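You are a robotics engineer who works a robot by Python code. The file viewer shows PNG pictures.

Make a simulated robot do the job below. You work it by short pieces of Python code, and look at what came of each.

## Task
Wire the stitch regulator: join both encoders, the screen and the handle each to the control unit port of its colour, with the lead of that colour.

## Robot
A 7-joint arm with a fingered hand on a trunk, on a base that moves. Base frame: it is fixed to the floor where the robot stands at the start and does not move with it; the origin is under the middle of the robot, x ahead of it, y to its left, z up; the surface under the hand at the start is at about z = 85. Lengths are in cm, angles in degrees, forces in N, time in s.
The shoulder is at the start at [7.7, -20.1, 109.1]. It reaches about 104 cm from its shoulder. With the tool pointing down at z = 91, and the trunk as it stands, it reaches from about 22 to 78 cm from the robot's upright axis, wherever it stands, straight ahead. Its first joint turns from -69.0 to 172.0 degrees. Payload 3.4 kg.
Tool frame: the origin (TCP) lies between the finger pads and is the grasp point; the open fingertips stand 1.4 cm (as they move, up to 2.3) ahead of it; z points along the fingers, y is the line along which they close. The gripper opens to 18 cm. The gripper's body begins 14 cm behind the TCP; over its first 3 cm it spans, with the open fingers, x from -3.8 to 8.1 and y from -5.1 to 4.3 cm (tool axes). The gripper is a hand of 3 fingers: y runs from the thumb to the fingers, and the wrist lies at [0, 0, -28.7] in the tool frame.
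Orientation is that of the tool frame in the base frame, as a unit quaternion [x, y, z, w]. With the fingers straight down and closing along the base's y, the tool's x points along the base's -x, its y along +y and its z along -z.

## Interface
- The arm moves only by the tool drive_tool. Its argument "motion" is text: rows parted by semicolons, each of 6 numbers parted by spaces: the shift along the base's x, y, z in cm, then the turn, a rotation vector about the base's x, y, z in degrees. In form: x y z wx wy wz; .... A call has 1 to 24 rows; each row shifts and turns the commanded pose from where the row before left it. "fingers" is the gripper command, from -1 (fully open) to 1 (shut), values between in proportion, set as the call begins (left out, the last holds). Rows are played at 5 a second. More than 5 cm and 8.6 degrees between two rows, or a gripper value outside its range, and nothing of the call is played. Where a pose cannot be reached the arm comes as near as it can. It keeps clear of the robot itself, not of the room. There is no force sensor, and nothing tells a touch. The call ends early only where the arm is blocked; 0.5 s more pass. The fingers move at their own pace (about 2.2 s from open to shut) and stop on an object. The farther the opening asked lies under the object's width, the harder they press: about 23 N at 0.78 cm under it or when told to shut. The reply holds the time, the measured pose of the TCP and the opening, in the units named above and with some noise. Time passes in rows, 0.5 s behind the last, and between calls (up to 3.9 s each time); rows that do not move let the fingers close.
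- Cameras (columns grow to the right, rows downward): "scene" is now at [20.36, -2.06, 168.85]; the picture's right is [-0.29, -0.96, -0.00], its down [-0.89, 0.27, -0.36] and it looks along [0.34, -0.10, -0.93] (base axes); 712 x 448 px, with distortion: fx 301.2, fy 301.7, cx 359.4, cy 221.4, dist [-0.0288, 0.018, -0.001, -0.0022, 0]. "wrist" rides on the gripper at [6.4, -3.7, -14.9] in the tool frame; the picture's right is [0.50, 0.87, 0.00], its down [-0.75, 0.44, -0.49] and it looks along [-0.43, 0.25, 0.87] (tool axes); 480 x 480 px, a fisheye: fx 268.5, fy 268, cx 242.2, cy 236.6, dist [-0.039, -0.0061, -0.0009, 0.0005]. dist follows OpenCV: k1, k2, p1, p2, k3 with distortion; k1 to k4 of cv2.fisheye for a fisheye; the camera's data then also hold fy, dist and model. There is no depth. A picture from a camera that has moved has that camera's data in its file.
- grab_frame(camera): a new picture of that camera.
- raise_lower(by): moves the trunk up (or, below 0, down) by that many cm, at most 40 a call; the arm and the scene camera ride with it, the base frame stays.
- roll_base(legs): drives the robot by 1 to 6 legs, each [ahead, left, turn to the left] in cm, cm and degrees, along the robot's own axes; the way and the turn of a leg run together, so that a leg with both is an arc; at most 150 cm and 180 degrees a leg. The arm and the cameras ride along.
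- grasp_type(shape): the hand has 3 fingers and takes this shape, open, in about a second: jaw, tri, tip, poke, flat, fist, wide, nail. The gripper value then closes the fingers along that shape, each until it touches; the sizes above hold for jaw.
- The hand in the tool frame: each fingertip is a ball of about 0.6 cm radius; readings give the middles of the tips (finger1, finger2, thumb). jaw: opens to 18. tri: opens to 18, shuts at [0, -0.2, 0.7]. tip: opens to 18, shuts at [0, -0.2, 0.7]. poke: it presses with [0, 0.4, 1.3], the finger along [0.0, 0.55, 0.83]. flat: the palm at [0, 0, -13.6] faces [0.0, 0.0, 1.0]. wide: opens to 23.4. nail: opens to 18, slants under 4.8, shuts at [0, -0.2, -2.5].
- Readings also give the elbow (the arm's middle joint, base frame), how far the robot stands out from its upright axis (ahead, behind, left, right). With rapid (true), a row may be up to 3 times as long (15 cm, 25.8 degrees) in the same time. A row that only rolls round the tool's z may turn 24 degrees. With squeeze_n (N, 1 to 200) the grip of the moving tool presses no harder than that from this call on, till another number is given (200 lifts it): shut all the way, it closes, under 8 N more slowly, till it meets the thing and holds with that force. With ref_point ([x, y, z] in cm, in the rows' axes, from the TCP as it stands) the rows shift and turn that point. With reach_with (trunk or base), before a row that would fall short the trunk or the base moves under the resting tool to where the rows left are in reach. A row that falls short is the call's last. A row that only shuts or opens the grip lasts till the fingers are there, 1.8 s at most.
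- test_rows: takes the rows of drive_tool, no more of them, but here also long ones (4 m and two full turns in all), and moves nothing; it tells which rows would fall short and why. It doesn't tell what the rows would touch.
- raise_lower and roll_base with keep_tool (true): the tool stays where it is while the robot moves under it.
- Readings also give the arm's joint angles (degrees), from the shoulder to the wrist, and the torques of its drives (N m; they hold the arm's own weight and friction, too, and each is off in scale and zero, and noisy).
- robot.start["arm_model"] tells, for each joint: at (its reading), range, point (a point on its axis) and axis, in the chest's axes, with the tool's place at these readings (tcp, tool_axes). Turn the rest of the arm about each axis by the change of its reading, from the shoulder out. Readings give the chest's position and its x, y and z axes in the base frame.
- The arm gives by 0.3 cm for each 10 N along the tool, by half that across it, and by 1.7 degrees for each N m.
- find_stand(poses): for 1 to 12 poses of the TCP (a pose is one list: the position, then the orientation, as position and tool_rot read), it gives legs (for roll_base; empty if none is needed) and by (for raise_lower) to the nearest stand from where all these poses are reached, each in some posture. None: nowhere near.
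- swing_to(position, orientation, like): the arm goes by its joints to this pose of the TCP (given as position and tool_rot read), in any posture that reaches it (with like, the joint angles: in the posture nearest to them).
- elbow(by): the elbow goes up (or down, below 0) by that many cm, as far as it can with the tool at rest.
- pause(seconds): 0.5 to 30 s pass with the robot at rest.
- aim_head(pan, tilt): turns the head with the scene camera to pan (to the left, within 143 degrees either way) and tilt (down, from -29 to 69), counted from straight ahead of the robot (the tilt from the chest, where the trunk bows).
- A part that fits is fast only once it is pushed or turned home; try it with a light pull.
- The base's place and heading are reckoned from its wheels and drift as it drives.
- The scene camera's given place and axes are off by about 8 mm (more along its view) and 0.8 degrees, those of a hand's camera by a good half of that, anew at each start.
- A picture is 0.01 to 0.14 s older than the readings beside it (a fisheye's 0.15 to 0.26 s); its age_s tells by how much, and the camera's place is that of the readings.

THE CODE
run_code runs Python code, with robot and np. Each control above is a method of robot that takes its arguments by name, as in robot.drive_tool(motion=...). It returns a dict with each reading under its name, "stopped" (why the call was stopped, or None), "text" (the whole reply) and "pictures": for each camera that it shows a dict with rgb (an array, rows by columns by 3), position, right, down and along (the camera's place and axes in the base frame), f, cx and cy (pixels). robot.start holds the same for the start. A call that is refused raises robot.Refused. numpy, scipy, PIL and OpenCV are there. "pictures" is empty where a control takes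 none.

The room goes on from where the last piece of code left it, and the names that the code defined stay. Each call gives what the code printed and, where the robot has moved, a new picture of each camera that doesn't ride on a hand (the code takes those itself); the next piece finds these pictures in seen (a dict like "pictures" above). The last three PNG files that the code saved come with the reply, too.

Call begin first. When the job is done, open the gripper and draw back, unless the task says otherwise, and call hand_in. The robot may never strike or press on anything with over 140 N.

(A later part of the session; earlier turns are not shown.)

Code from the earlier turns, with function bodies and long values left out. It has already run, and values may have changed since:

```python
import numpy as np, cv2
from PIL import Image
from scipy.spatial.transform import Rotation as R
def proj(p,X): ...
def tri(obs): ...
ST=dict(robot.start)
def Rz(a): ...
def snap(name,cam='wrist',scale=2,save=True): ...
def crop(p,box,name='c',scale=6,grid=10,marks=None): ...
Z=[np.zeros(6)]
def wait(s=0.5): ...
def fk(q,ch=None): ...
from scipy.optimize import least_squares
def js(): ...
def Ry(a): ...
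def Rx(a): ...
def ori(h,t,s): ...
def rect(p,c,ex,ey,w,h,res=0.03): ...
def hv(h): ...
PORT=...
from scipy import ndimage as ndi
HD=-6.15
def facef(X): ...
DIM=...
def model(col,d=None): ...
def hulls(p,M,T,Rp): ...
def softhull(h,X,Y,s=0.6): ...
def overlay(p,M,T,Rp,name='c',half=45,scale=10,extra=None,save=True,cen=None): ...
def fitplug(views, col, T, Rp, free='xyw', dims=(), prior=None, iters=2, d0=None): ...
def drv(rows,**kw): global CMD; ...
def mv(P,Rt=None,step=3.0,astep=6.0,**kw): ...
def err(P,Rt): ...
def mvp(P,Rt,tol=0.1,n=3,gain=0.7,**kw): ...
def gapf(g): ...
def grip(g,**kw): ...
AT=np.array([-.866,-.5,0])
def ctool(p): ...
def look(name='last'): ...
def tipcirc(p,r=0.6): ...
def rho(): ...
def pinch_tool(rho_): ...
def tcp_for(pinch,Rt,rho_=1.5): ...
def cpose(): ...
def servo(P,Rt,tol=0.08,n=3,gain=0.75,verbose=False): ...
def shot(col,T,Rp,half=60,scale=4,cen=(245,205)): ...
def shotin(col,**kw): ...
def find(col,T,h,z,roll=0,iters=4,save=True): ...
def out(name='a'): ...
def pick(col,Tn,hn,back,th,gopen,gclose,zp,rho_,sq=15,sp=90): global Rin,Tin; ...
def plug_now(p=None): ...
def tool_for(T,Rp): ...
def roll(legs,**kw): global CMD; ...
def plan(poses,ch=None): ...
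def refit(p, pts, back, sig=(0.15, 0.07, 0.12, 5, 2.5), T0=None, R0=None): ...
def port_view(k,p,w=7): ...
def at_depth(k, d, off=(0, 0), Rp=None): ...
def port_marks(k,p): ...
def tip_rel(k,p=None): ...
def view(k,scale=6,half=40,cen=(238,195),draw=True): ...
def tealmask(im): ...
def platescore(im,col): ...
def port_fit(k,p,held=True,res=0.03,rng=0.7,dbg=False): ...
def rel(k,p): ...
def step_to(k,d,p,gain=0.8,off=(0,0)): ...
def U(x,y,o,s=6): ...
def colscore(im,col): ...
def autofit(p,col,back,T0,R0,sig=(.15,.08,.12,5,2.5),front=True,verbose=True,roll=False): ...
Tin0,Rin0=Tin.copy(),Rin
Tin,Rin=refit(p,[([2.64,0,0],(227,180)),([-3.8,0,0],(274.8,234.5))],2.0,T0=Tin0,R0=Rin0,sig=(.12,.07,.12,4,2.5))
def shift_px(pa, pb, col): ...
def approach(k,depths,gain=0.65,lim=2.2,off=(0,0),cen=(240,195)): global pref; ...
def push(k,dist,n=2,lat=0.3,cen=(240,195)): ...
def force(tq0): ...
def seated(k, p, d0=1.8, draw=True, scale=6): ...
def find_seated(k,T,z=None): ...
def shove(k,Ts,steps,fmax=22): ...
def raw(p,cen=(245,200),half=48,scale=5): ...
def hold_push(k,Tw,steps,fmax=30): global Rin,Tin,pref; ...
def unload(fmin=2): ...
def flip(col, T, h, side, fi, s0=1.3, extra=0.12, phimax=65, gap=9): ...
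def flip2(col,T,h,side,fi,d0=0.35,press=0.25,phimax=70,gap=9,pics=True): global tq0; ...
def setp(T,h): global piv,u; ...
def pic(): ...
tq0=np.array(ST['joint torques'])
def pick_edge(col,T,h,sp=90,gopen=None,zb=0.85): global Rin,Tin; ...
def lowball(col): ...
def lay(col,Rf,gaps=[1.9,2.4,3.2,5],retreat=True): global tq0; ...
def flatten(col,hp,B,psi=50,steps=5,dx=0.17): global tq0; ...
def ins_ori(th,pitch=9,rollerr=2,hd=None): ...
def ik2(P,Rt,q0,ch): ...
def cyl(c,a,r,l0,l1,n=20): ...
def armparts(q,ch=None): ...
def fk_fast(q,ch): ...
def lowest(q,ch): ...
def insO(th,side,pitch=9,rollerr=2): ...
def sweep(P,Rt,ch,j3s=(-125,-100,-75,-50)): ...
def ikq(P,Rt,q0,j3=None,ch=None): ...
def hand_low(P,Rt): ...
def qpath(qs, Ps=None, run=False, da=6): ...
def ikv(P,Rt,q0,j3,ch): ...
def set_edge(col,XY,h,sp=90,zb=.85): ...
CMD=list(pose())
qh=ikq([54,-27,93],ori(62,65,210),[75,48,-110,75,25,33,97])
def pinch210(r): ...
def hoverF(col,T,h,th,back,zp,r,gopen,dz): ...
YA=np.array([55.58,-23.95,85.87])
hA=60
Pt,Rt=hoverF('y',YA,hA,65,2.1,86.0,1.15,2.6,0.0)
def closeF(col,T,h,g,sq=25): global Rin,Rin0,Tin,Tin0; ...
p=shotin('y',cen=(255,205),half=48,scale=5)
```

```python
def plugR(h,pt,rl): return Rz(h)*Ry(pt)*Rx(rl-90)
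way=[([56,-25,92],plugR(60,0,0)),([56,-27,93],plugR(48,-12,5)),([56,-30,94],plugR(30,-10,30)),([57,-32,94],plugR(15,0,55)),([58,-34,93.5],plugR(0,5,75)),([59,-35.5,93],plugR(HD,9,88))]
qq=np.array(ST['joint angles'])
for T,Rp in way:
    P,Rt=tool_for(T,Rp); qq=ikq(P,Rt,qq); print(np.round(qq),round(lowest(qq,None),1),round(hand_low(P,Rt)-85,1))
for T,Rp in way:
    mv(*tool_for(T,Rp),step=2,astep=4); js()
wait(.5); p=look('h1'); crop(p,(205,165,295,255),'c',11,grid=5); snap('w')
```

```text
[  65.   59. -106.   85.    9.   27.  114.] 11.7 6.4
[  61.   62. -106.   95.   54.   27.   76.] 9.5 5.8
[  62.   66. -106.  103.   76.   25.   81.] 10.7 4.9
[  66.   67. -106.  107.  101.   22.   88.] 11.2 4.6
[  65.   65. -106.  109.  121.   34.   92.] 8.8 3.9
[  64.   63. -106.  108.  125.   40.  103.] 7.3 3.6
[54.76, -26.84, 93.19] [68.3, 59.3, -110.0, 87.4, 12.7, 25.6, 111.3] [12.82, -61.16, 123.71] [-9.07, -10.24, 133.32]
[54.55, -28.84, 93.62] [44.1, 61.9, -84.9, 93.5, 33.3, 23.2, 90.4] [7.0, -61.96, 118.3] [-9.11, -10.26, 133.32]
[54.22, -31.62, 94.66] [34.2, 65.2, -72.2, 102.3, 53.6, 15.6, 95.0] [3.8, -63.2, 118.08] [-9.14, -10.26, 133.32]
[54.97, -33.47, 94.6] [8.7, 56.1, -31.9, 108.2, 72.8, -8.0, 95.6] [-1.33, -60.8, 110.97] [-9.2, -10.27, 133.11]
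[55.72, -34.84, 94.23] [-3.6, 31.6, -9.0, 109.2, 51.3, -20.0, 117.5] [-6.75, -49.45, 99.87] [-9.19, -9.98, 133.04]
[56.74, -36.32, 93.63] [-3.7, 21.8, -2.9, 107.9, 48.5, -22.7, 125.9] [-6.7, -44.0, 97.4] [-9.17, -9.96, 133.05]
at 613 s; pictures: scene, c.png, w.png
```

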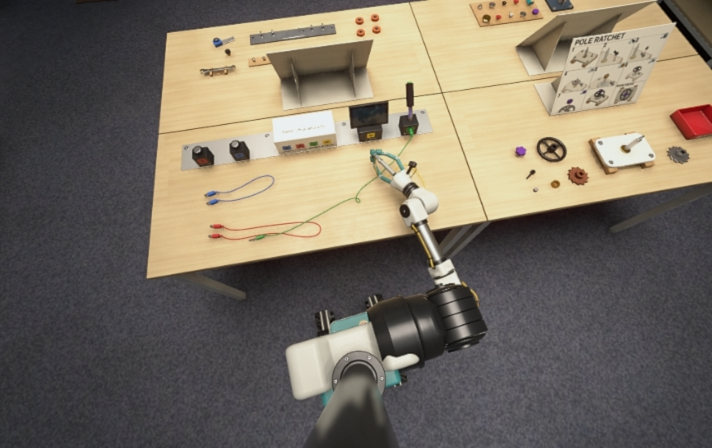

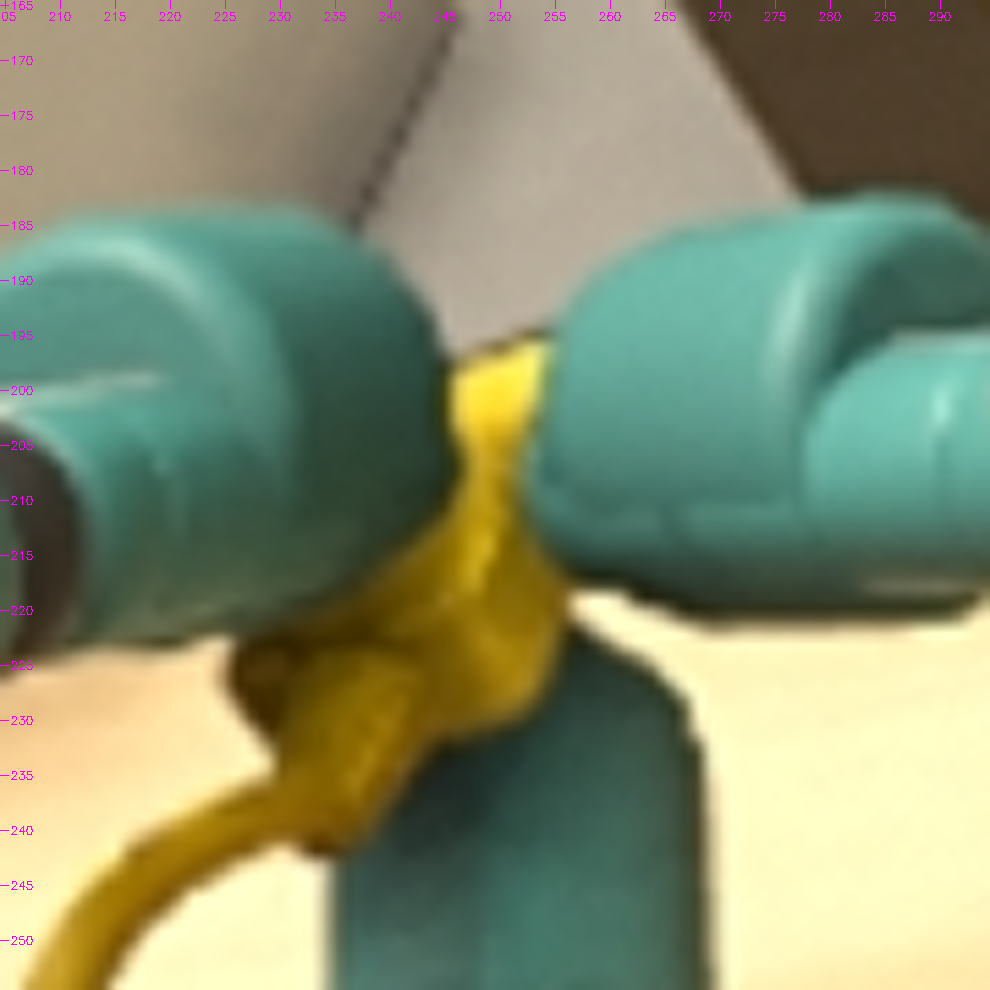

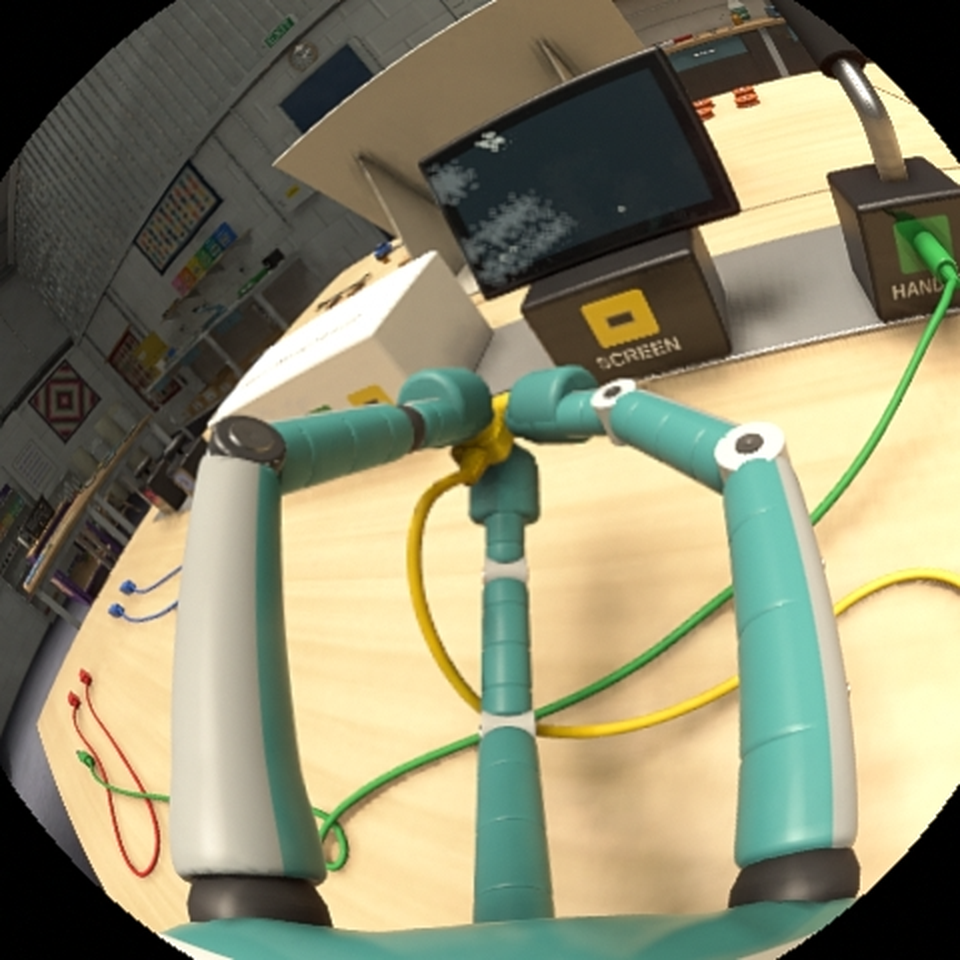

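```python
def refit6(p,pts,lines,back,T0,R0,sig=(.25,.2,.08,4,6,4)):
    P,Rc=p['ct']; piv=np.array([-back,0,0.]); sg=np.array(sig)
    def un(x):
        Rn=R0*R.from_euler('ZYX',[x[4],x[3],x[5]],degrees=True); return T0+R0.apply(piv+x[:3])-Rn.apply(piv),Rn
    def f(x):
        Tn,Rn=un(x*sg); W=lambda m: proj(p,P+Rc.apply(Tn+Rn.apply(m)))
        res=[(W(m)[0]-np.array(uv))/0.7 for m,uv in pts]
        for a,b,uv in lines:
            A,B=W(np.array([a,b])); d=(B-A)/np.linalg.norm(B-A); e=np.array(uv)-A; res.append([(d[0]*e[1]-d[1]*e[0])/0.5])
        return np.r_[np.concatenate(res),x]
    s=least_squares(f,np.zeros(6)); print('refit dx,dy,dz,pitchdown,yaw,roll',s.x*sg,'res',s.fun[:-6])
    return un(s.x*sg)
def corners(col):
    d=DIM[col]; L,W,H=d['L'],d['W']/2-.03,d['H']/2-.03
    return dict(rtr=[-L,-W,H],rbr=[-L,-W,-H],rtl=[-L,W,H],rbl=[-L,W,-H],ftr=[0,-W,H],ftl=[0,W,H],fbr=[0,-W,-H],fbl=[0,W,-H],rel=[-L-1,0,0])
K=corners('y')
Tin,Rin=refit6(p,[(K['rtr'],(246,219.5)),(K['rbr'],(252.3,229.3)),(K['rtl'],(224.5,224.5)),(K['rel'],(233.5,238))],[(K['ftl'],K['ftr'],(245.5,198)),(K['ftl'],K['ftr'],(254,194.7)),(K['rbr'],K['fbr'],(256.5,219)),(K['rtl'],K['rbl'],(229,232.5))],1.85,Tin0,Rin0)
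T,Rp=plug_now(p); print(Rp.as_euler('ZYX',degrees=True),'pinch in plug frame',Rin.inv().apply(pinch210(1.05)-Tin))
ed=[proj(p,T+Rp.apply([K[k] for k in ks])) for ks in [('rtr','rbr','rbl','rtl'),('rtr','ftr','ftl','rtl')]]
overlay(p,model('y'),T,Rp,half=45,scale=10,extra=ed,cen=(250,210))
qq=np.array(ST['joint angles']); print(lowest(qq,None))
for d in [-3,0.7]:
    P,Rt=at_depth('yS',d,Rp=plugR(HD,9,88)); q=ikq(P,Rt,qq); print(np.round(q),fk(q)[2][3],fk(q)[3][5],round(lowest(q,None),1))
```

```text
refit dx,dy,dz,pitchdown,yaw,roll [ 0.1  -0.09 -0.09 -2.43  5.56  2.77] res [-0.49 -1.41  0.58  0.89 -0.95  0.58 -0.25 -0.2   0.71 -0.18 -0.76 -0.05]
[-0.43  6.76  2.03] pinch in plug frame [-1.94 -0.09  0.1 ]
7.50284055299754
[  6.  16.  -3.  94.  41. -23. 125.] [ -0.86 -40.56  96.53] [ 0.12 -0.91 -0.4 ] 6.2
[ 12.  16.  -3.  88.  45. -24. 120.] [  2.93 -40.04  97.3 ] [ 0.1  -0.87 -0.48] 6.0
at 613 s; pictures: c.png
```

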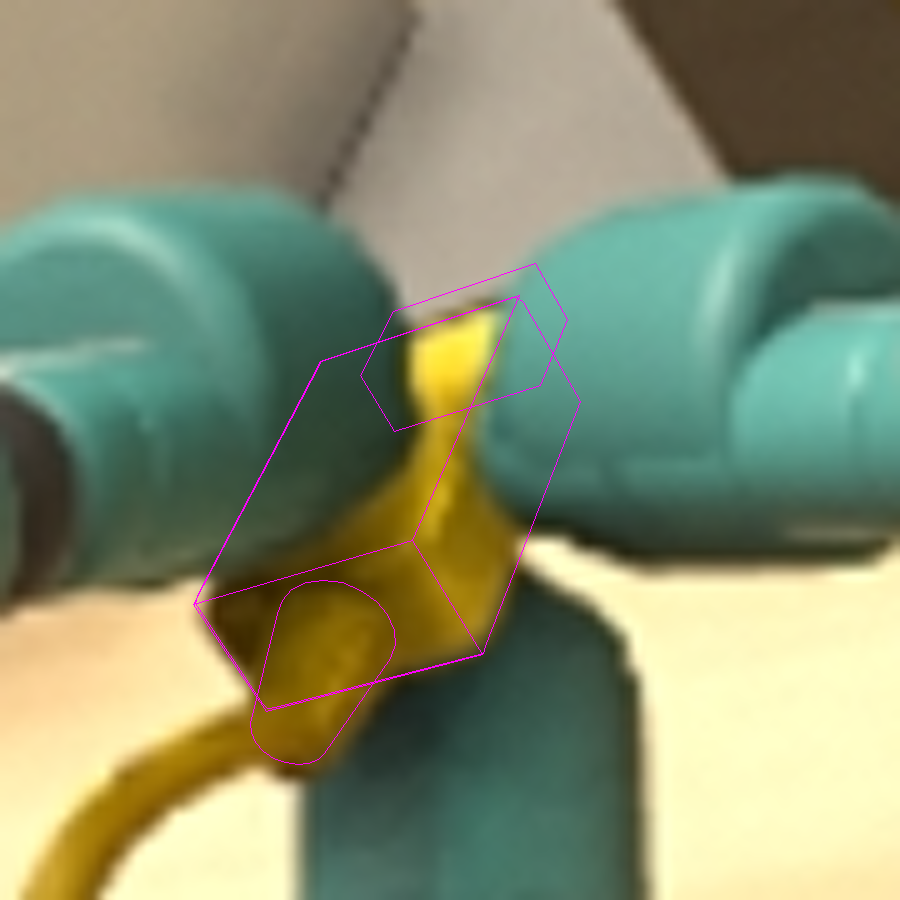

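```python
KN=np.array([[4.95,2.85,-6.9],[-4.95,2.85,-6.9],[0,-5.72,-6.9]])
def clear(P,Rt): return round((np.array(P)+Rt.apply(KN))[:,2].min()-.65-85.05,2), round((np.array(P)+Rt.apply([0,0,-15.5]))[2]-4.9-85.05,2)
for pt in [5,6,7,8]:
    print(pt,[clear(*at_depth('yS',0.6,Rp=plugR(HD,pt,rl))) for rl in [90,87,84]])
RI=plugR(HD,7,87)
ob=[port_view('yS',p)]
for d,off in [(-7,(1.5,2.0)),(-5,(0,1.5)),(-6,(-1.5,.8))]:
    mv(*at_depth('yS',d,off,Rp=RI),step=1.5,astep=4); wait(.5); p=look(); ob.append(port_view('yS',p))
print(tri(ob)); js(); snap('w')
```

```text
5 [(np.float64(0.31), np.float64(2.15)), (np.float64(0.35), np.float64(2.45)), (np.float64(0.4), np.float64(2.76))]
6 [(np.float64(0.51), np.float64(2.46)), (np.float64(0.55), np.float64(2.77)), (np.float64(0.6), np.float64(3.07))]
7 [(np.float64(0.71), np.float64(2.77)), (np.float64(0.75), np.float64(3.08)), (np.float64(0.8), np.float64(3.38))]
8 [(np.float64(0.92), np.float64(3.08)), (np.float64(0.95), np.float64(3.39)), (np.float64(1.0), np.float64(3.69))]
yS onplane [ 69.28 -38.48  89.5 ] onz [ 69.28 -38.48  89.5 ] size [3.48 2.91] 0.98
yS onplane [ 69.29 -38.41  89.51] onz [ 69.3  -38.41  89.5 ] size [3.51 2.91] 0.98
yS onplane [ 69.29 -38.45  89.84] onz [ 69.89 -38.26  89.5 ] size [3.48 2.58] 0.9
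yS onplane [ 69.3  -38.35  89.49] onz [ 69.26 -38.37  89.5 ] size [3.51 2.91] 0.97
(array([ 69.32, -38.42,  89.57]), [array([-0.8, -0.5]), array([-0.2, -0.7]), array([0.9, 2.3]), array([ 0.2, -1. ])])
[59.65, -39.87, 91.19] [0.2, 18.3, -1.3, 100.7, 42.2, -22.4, 123.8] [-4.15, -41.61, 96.39] [-9.19, -10.01, 133.18]
at 617 s; pictures: scene, w.png
```

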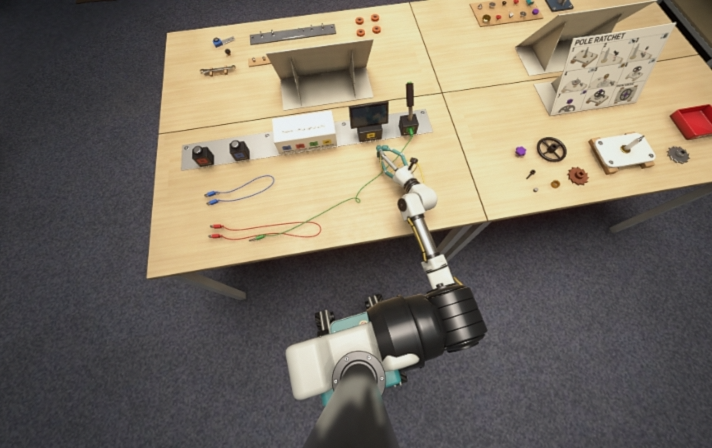

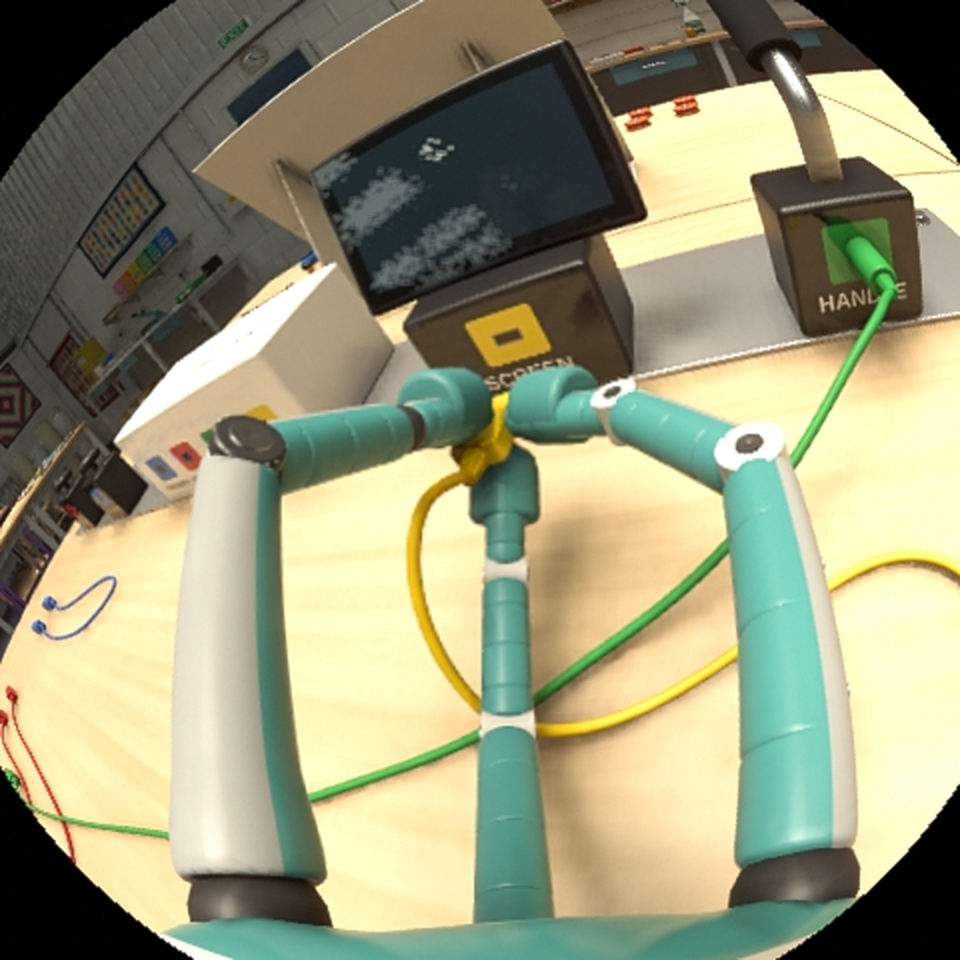

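```python
PORT['yS']=np.array([69.28,-38.42,89.5]); RI=plugR(HD,5.5,90)
print(port_fit('yS',p))
GR={'g':-.03,'y':port_fit('yS',p)[1],'r':0,'b':0}
def port_fit(k,p,held=True,res=0.04,rng=0.6,dbg=False,free=False):
    col=k[0]; ex=hv(HD-90); ey=np.array([0,0,-1.]); c=PORT[k]
    occ=ndi.binary_dilation(ndi.binary_opening(tealmask(p['rgb']),iterations=1),iterations=3).astype(np.uint8)
    if held:
        T,Rp=plug_now(p)
        for h in hulls(p,model(col),T,Rp).values():
            m=np.zeros((480,480),np.uint8); cv2.fillConvexPoly(m,np.round(h).astype(np.int32),1); occ|=ndi.binary_dilation(m,iterations=3).astype(np.uint8)
    im,xs,ys=rect(p,c,ex,ey,4.8,4.2,res); q=dict(p); q['rgb']=occ*255; w=rect(q,c,ex,ey,4.8,4.2,res)[0]<60
    a=platescore(im,col); X,Y=np.meshgrid(xs,ys); X,Y,aw=X[w],Y[w],a[w]
    hw,hh=dict(g=(.39,.39),r=(.7,.5),b=(.7,.5),y=(.69,.32))[col]
    def sd(X,Y,a_,b_,r): qx=np.abs(X)-a_+r; qy=np.abs(Y)-b_+r; return np.hypot(np.maximum(qx,0),np.maximum(qy,0))+np.minimum(np.maximum(qx,qy),0)-r
    def f(x):
        g=GR[col]+x[2]; m=1/(1+np.exp(sd(X-x[0],Y-x[1],1.7+g,1.4+g,.2)/.05))/(1+np.exp(-sd(X-x[0],Y-x[1],hw-g,hh-g,.38 if col=='g' else .05)/.05))
        return np.r_[m-aw,x[2]*(5 if free else 150),x[0]*2,x[1]*2]
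    best=min([(np.sum(f([u,v,0])**2),u,v) for u in np.arange(-rng,rng+.01,.2) for v in np.arange(-rng,rng+.01,.2)])
    s=least_squares(f,[best[1],best[2],0])
    if dbg: Image.fromarray(np.hstack([im,np.dstack([(a*255*w+128*~w).astype(np.uint8)]*3)])).resize((968,424)).save('dbg.png')
    return c+ex*s.x[0]+ey*s.x[1],GR[col]+s.x[2],np.mean(w)
GR['y']=port_fit('yS',p,free=True)[1]; print(GR)
def approach(k,depths,gain=0.65,lim=2.0,off=(0,0),cen=(255,195),fmax=5,first=True):
    global pref,tq0
    p=view(k,cen=cen,half=48,scale=5); print('  rel',rel(k,p))
    if first: pref=p
    for i,d in enumerate(depths):
        step_to(k,d,p,gain=gain if d<0.35 else 0.3,off=off); p=view(k,cen=cen,half=48,scale=5); sp,v=shift_px(pref,p,k[0])
        if first and i==0: tq0=np.array(ST['joint torques'])
        F=force(tq0); print('  rel',rel(k,p),'shift',sp,round(v,2),'F',F)
        if np.linalg.norm(sp)>lim or v<0.6 or F[0]>fmax or abs(F[2])>5: print('stop'); break
    return p
ims=[]
mv(*at_depth('yS',-3.6,(0,.2),Rp=RI),step=1); servo(*at_depth('yS',-3,Rp=RI),n=2); js()
p=approach('yS',[-2.2,-1.5,-.9,-.4]); port_fit('yS',p,dbg=True); out()
```

```text
(array([ 69.28, -38.42,  89.5 ]), np.float64(-7.592506236742628e-17), np.float64(0.940550828481863))
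{'g': -0.03, 'y': np.float64(-2.0691465653992827e-16), 'r': 0, 'b': 0}
[62.78, -38.3, 90.05] [4.6, 17.6, -4.5, 93.8, 46.7, -17.1, 121.1] [-1.61, -41.22, 96.6] [-9.16, -10.0, 133.18]
tip depth,left,up [-3.01  0.16 -0.04] cmd-meas [ 0.07 -0.   -0.1 ] gap 0.95 tq [11.53, 7.11, 3.23, 9.24, -0.56, 0.67, -0.16]
  rel [-3.01  0.16 -0.04]
tip depth,left,up [-2.1  -0.11  0.03] cmd-meas [-0.01  0.18 -0.14] gap 0.95 tq [12.03, 6.44, 3.51, 8.88, -0.57, 0.68, -0.15]
  rel [-2.1  -0.11  0.03] shift [ 0.   -0.25] 0.99 F [0. 0. 0.]
tip depth,left,up [-1.37  0.11  0.04] cmd-meas [-0.15  0.04 -0.17] gap 0.95 tq [12.71, 6.33, 3.37, 8.94, -0.63, 0.6, -0.14]
  rel [-1.37  0.11  0.04] shift [ 0.25 -0.25] 0.99 F [ 1.85  0.47 -0.28]
tip depth,left,up [-0.93 -0.18  0.06] cmd-meas [-0.09  0.25 -0.21] gap 0.95 tq [13.0, 6.67, 3.63, 9.07, -0.58, 0.65, -0.14]
  rel [-0.93  0.04 -0.1 ] shift [0. 0.] 1.0 F [ 1.97  0.23 -0.02]
tip depth,left,up [-0.31  0.01  0.  ] cmd-meas [-0.21  0.05 -0.1 ] gap 0.95 tq [12.76, 6.89, 3.17, 9.19, -0.59, 0.65, -0.18]
  rel [-0.31  0.13 -0.08] shift [-0.5   0.25] 0.98 F [1.   0.47 0.18]
at 625 s; pictures: scene, dbg.png, a.png
```

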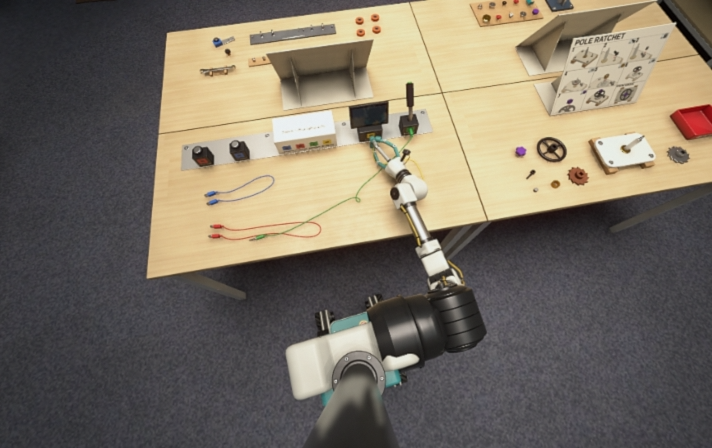

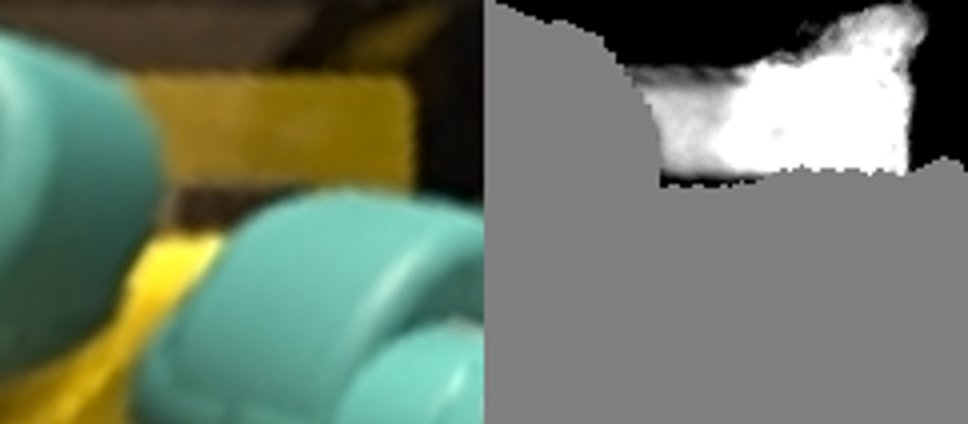

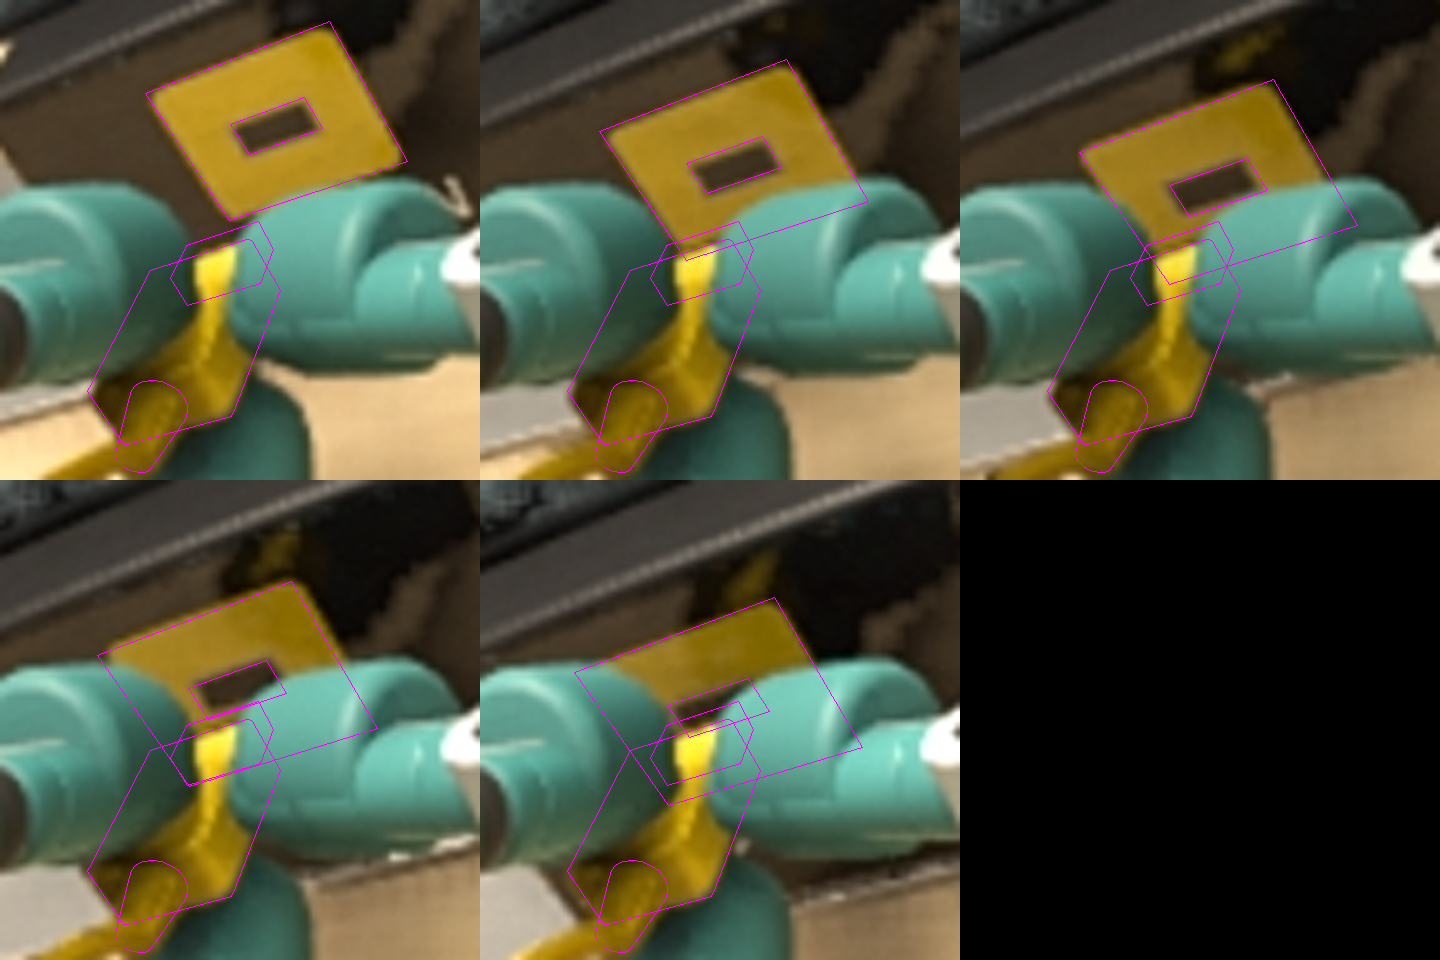

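```python
import inspect
p=view('yS',scale=7,half=50); raw(p); out()
```

```text
tip depth,left,up [-0.31  0.03 -0.01] cmd-meas [-0.21  0.04 -0.09] gap 0.95 tq [13.16, 6.83, 3.47, 9.03, -0.58, 0.64, -0.13]
at 626 s; pictures: scene, a.png
```

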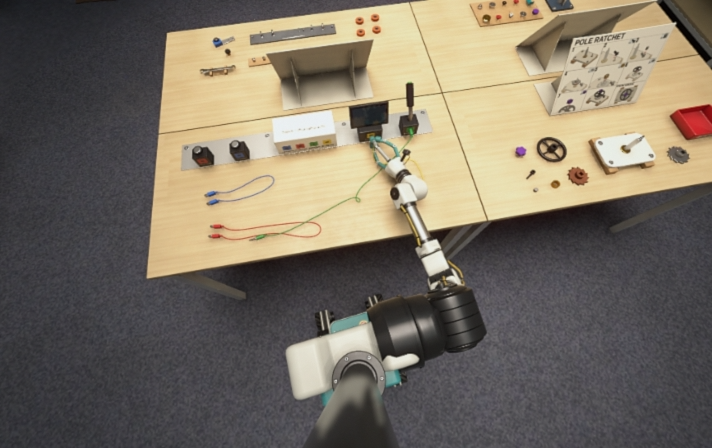

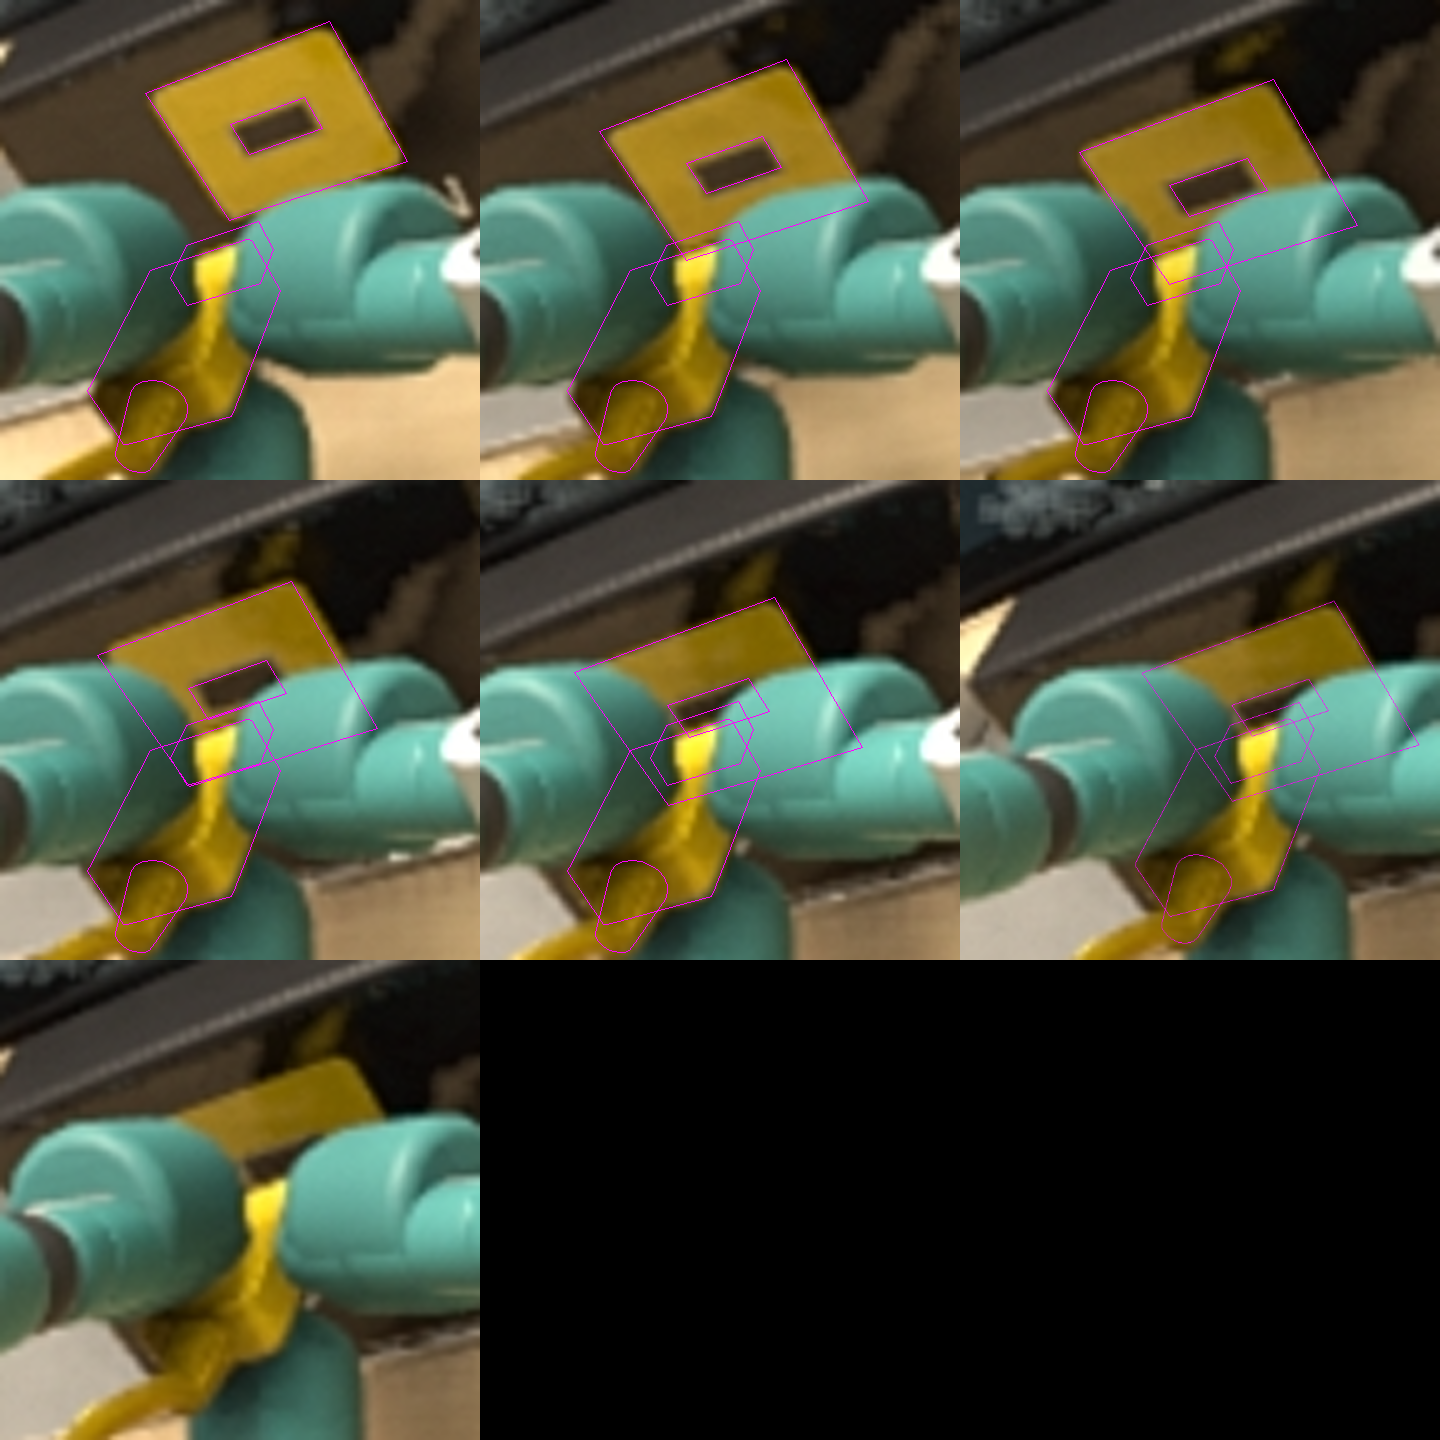

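```python
ims=[]
def creep(k,n,d=0.25,fmax=8,lim=2.5,cen=(245,200),dv=None):
    for i in range(n):
        v=hv(HD)*d if dv is None else dv
        drv([np.r_[v/2,0,0,0]]*2); wait(.5); p=look(); raw(p,cen=cen); F=force(tq0); sp,vv=shift_px(pref,p,k[0])
        print('tip',tip_rel(k,p),'F',F,'slip',sp,round(vv,2),'gap',ST['finger_gap'])
        if F[0]>fmax or abs(F[2])>8 or np.linalg.norm(sp)>lim: print('stop'); break
    return p
p=creep('yS',4,d=0.22,fmax=5); out()
```

```text
tip [-0.28 -0.11  0.05] F [ 2.1  -0.21 -0.11] slip [-0.25  0.  ] 0.97 gap 0.95
tip [ 0.19 -0.08  0.04] F [ 3.12  0.08 -0.17] slip [-0.25 -0.25] 0.96 gap 0.95
tip [ 0.45 -0.02  0.13] F [ 3.32  0.12 -0.12] slip [-0.25  0.  ] 0.96 gap 0.95
tip [ 0.42 -0.01  0.17] F [ 6.03 -0.1  -0.94] slip [-0.25  0.  ] 0.96 gap 0.95
stop
at 631 s; pictures: scene, a.png
```

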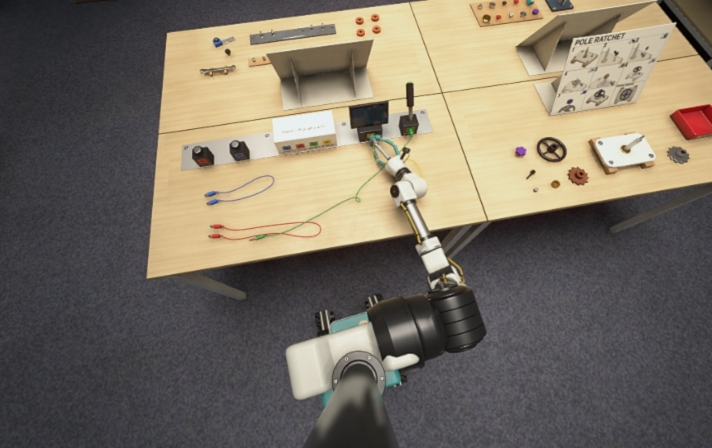

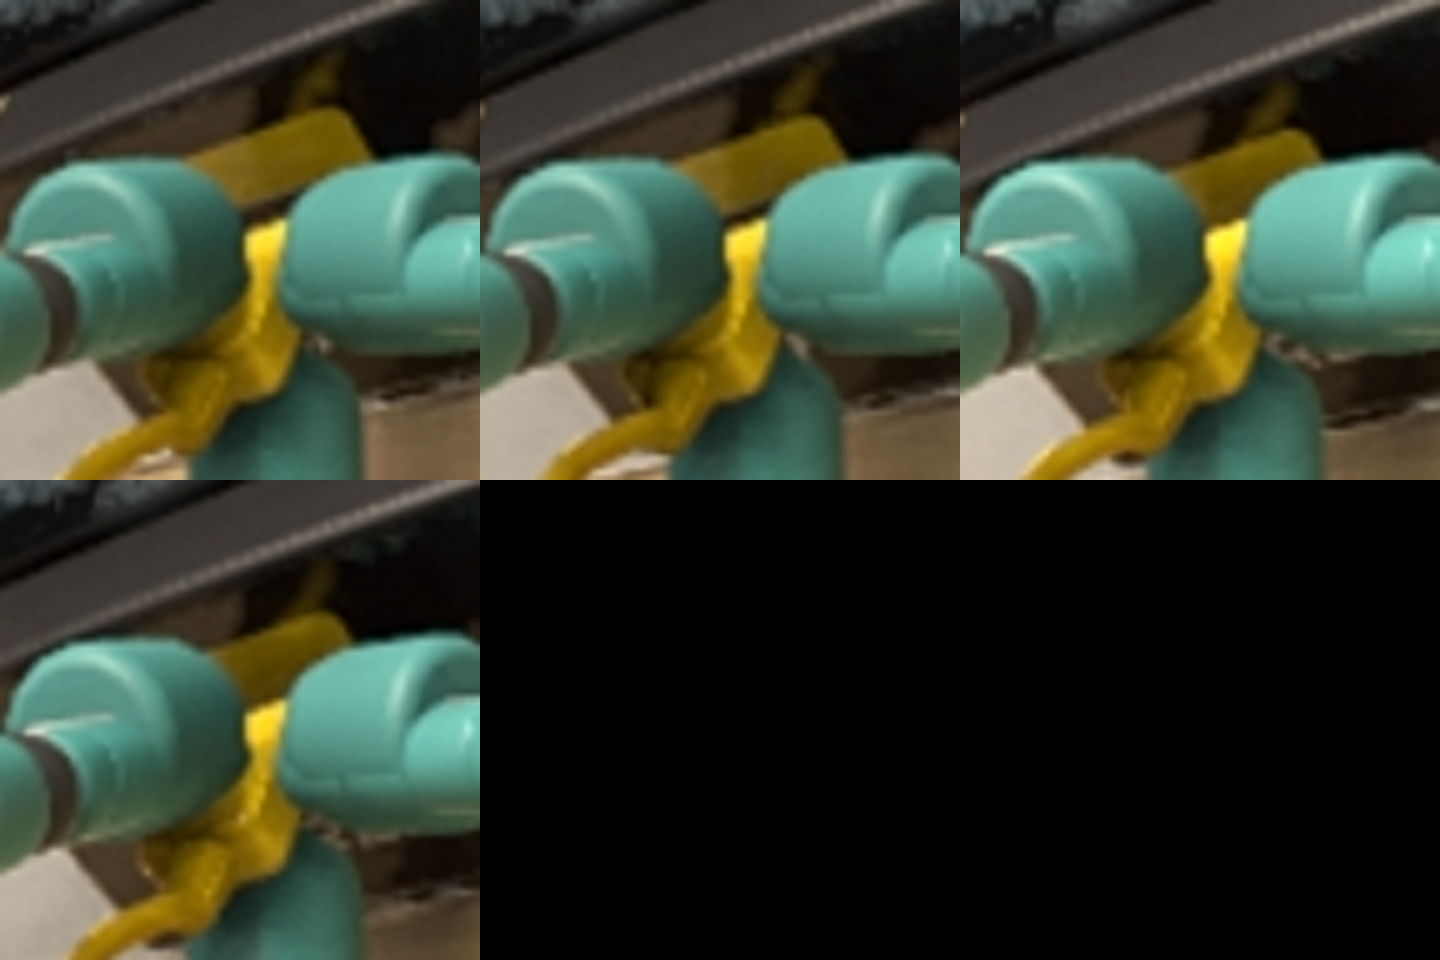

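```python
ims=[]
p=creep('yS',4,fmax=20,lim=3.5,dv=hv(HD)*0.22+np.array([0,0,-0.02])); out()
```

```text
tip [ 0.69 -0.16  0.05] F [ 7.2  -0.25 -0.38] slip [-1.    0.25] 0.92 gap 0.96
tip [ 0.78 -0.05  0.  ] F [ 7.34  0.66 -0.33] slip [-1.25  0.5 ] 0.93 gap 0.98
tip [ 0.83 -0.09  0.06] F [10.42  1.28 -0.29] slip [-3.75  1.75] 0.92 gap 0.97
stop
at 635 s; pictures: scene, a.png
```

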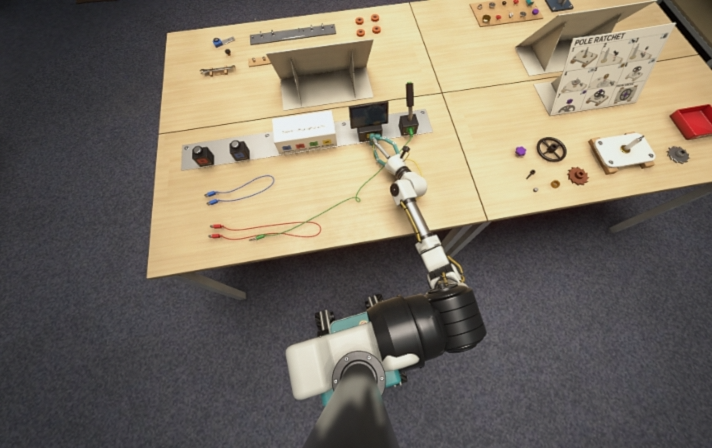

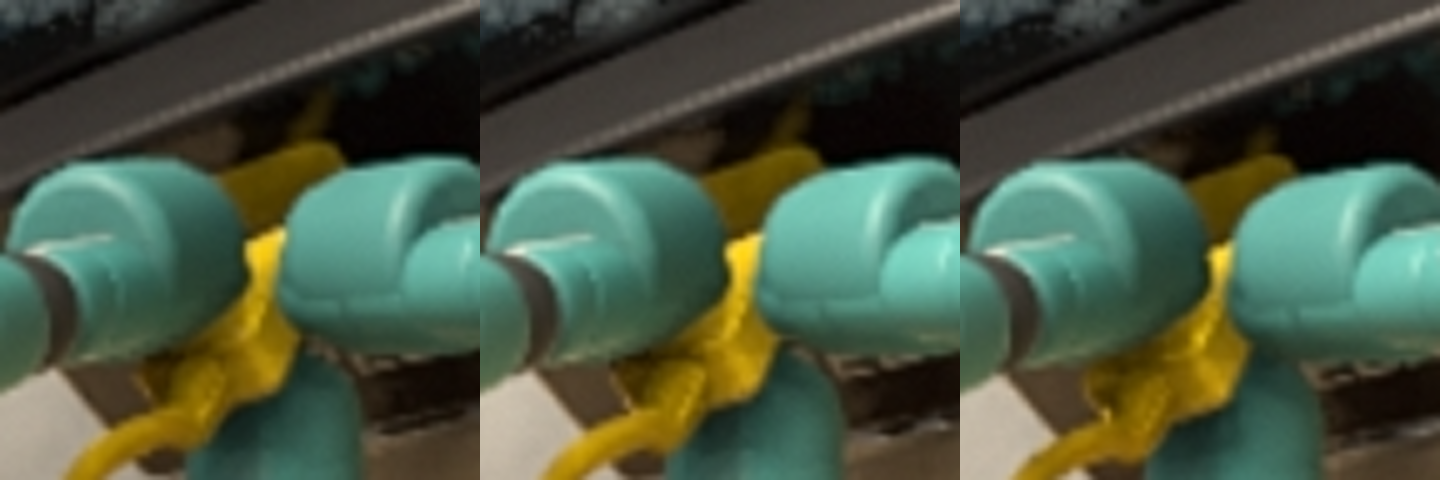

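```python
ims=[]
print(ST['fingertips'],rho(),AT)
p=look(); raw(p)
print(grip(0.45,squeeze_n=25)); wait(.5)
p=look(); raw(p); print(force(tq0),shift_px(pref,p,'y'),tip_rel('yS',p))
ims.append(p['rgb'].copy()); out()
```

```text
[[0.5, 0.26, 0.52], [-0.94, 0.58, 0.71], [0.04, -0.99, 0.66]] (array([0.56, 1.1 , 0.99]), array([0.52, 0.71, 0.66])) [-0.87 -0.5   0.  ]
(1.03, [[0.31, 0.36, 0.44], [-0.82, 0.6, 0.57], [0.0, -0.87, 0.57]])
[7.76 1.61 0.05] (array([-4.25,  4.  ]), 0.9283830523490906) [ 0.89 -0.13  0.06]
at 636 s; pictures: scene, a.png
```

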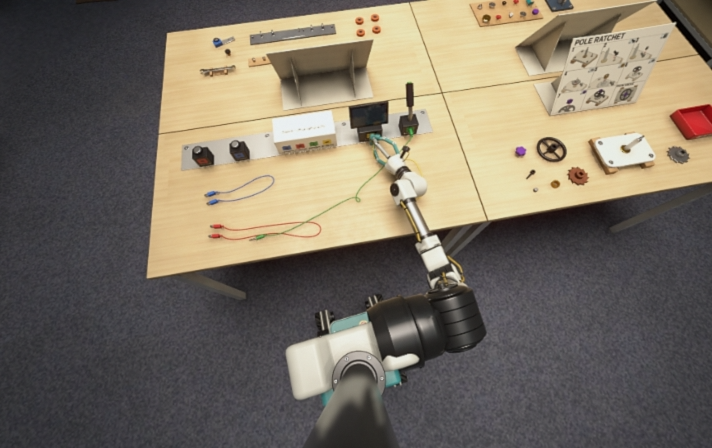

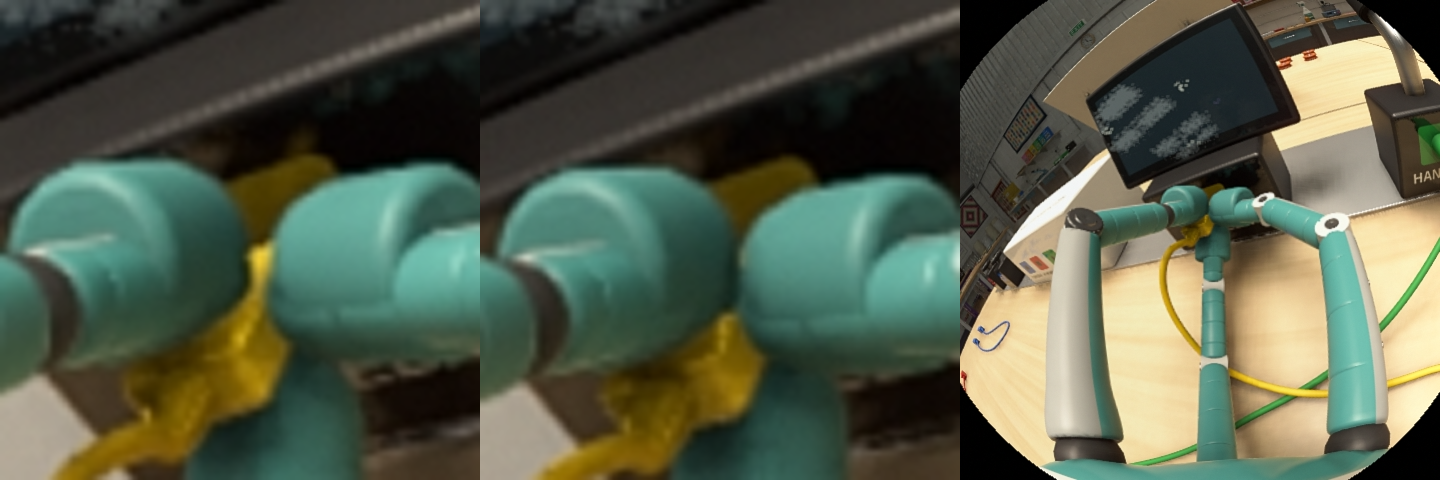

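```python
ims=[]
pref=p
p=creep('yS',3,fmax=22,lim=5,dv=hv(HD)*0.2); print(ST['fingertips']); out()
```

```text
tip [ 1.05 -0.15 -0.01] F [14.24  2.65 -1.51] slip [0.   0.25] 0.99 gap 1.03
tip [ 0.96 -0.19 -0.03] F [15.36  2.06 -1.02] slip [0.25 0.25] 0.99 gap 1.02
tip [ 1.35 -0.13 -0.07] F [15.41  2.6  -0.61] slip [0.25 0.75] 0.98 gap 1.04
[[0.14, 0.3, 0.42], [-0.81, 0.57, 0.73], [-0.01, -0.85, 0.52]]
at 640 s; pictures: scene, a.png
```

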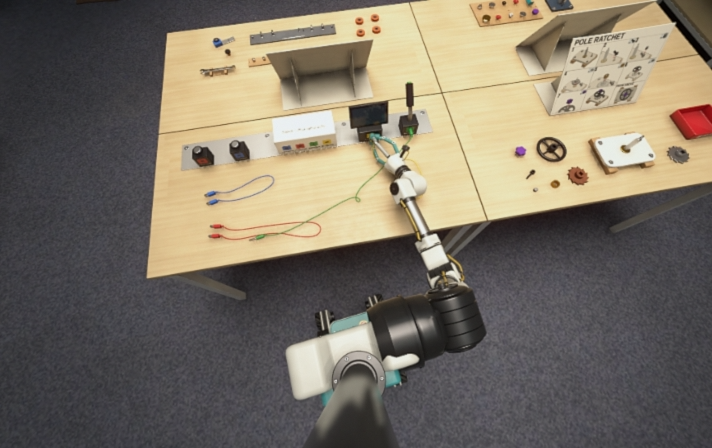

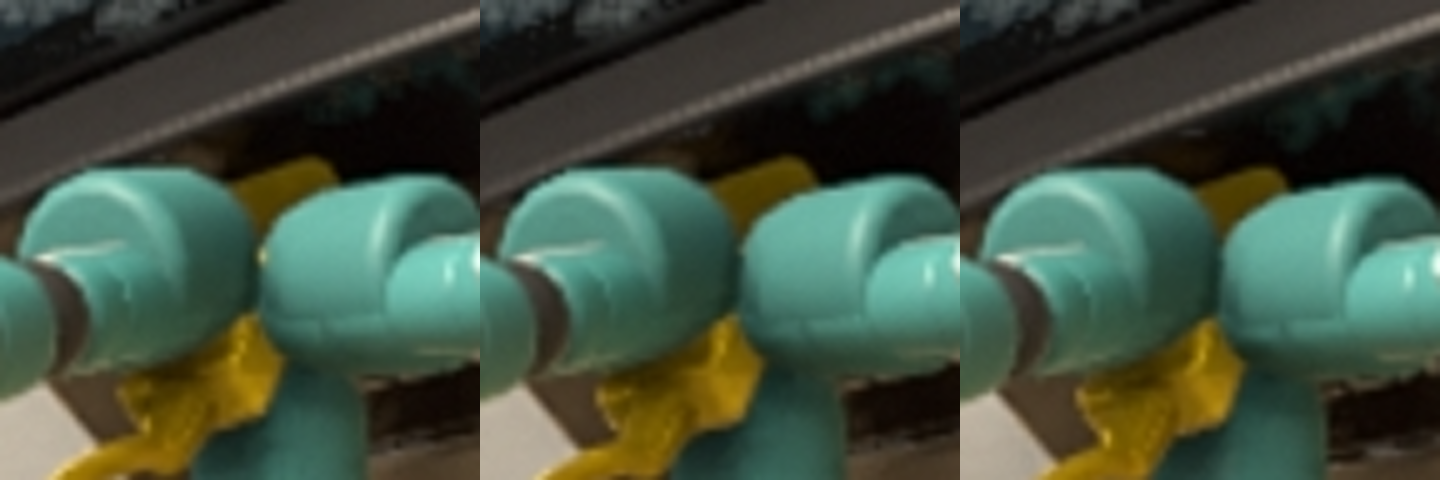

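```python
ims=[]
p=creep('yS',4,fmax=20.5,lim=5,dv=hv(HD)*0.2); print(ST['fingertips']); out()
```

```text
tip [ 1.54 -0.24  0.01] F [15.91  2.89 -0.15] slip [0.75 1.25] 0.96 gap 1.05
tip [ 1.72 -0.28 -0.16] F [17.54  3.87 -0.71] slip [0.5 1.5] 0.95 gap 1.05
tip [ 1.7  -0.37 -0.19] F [19.76  3.75 -0.13] slip [0.75 2.5 ] 0.92 gap 1.12
tip [ 1.93 -0.38 -0.16] F [23.64  4.58 -0.47] slip [0.5  3.25] 0.9 gap 1.13
stop
[[0.06, 0.29, 0.26], [-0.74, 0.72, 0.59], [0.0, -0.67, 0.49]]
at 645 s; pictures: scene, a.png
```

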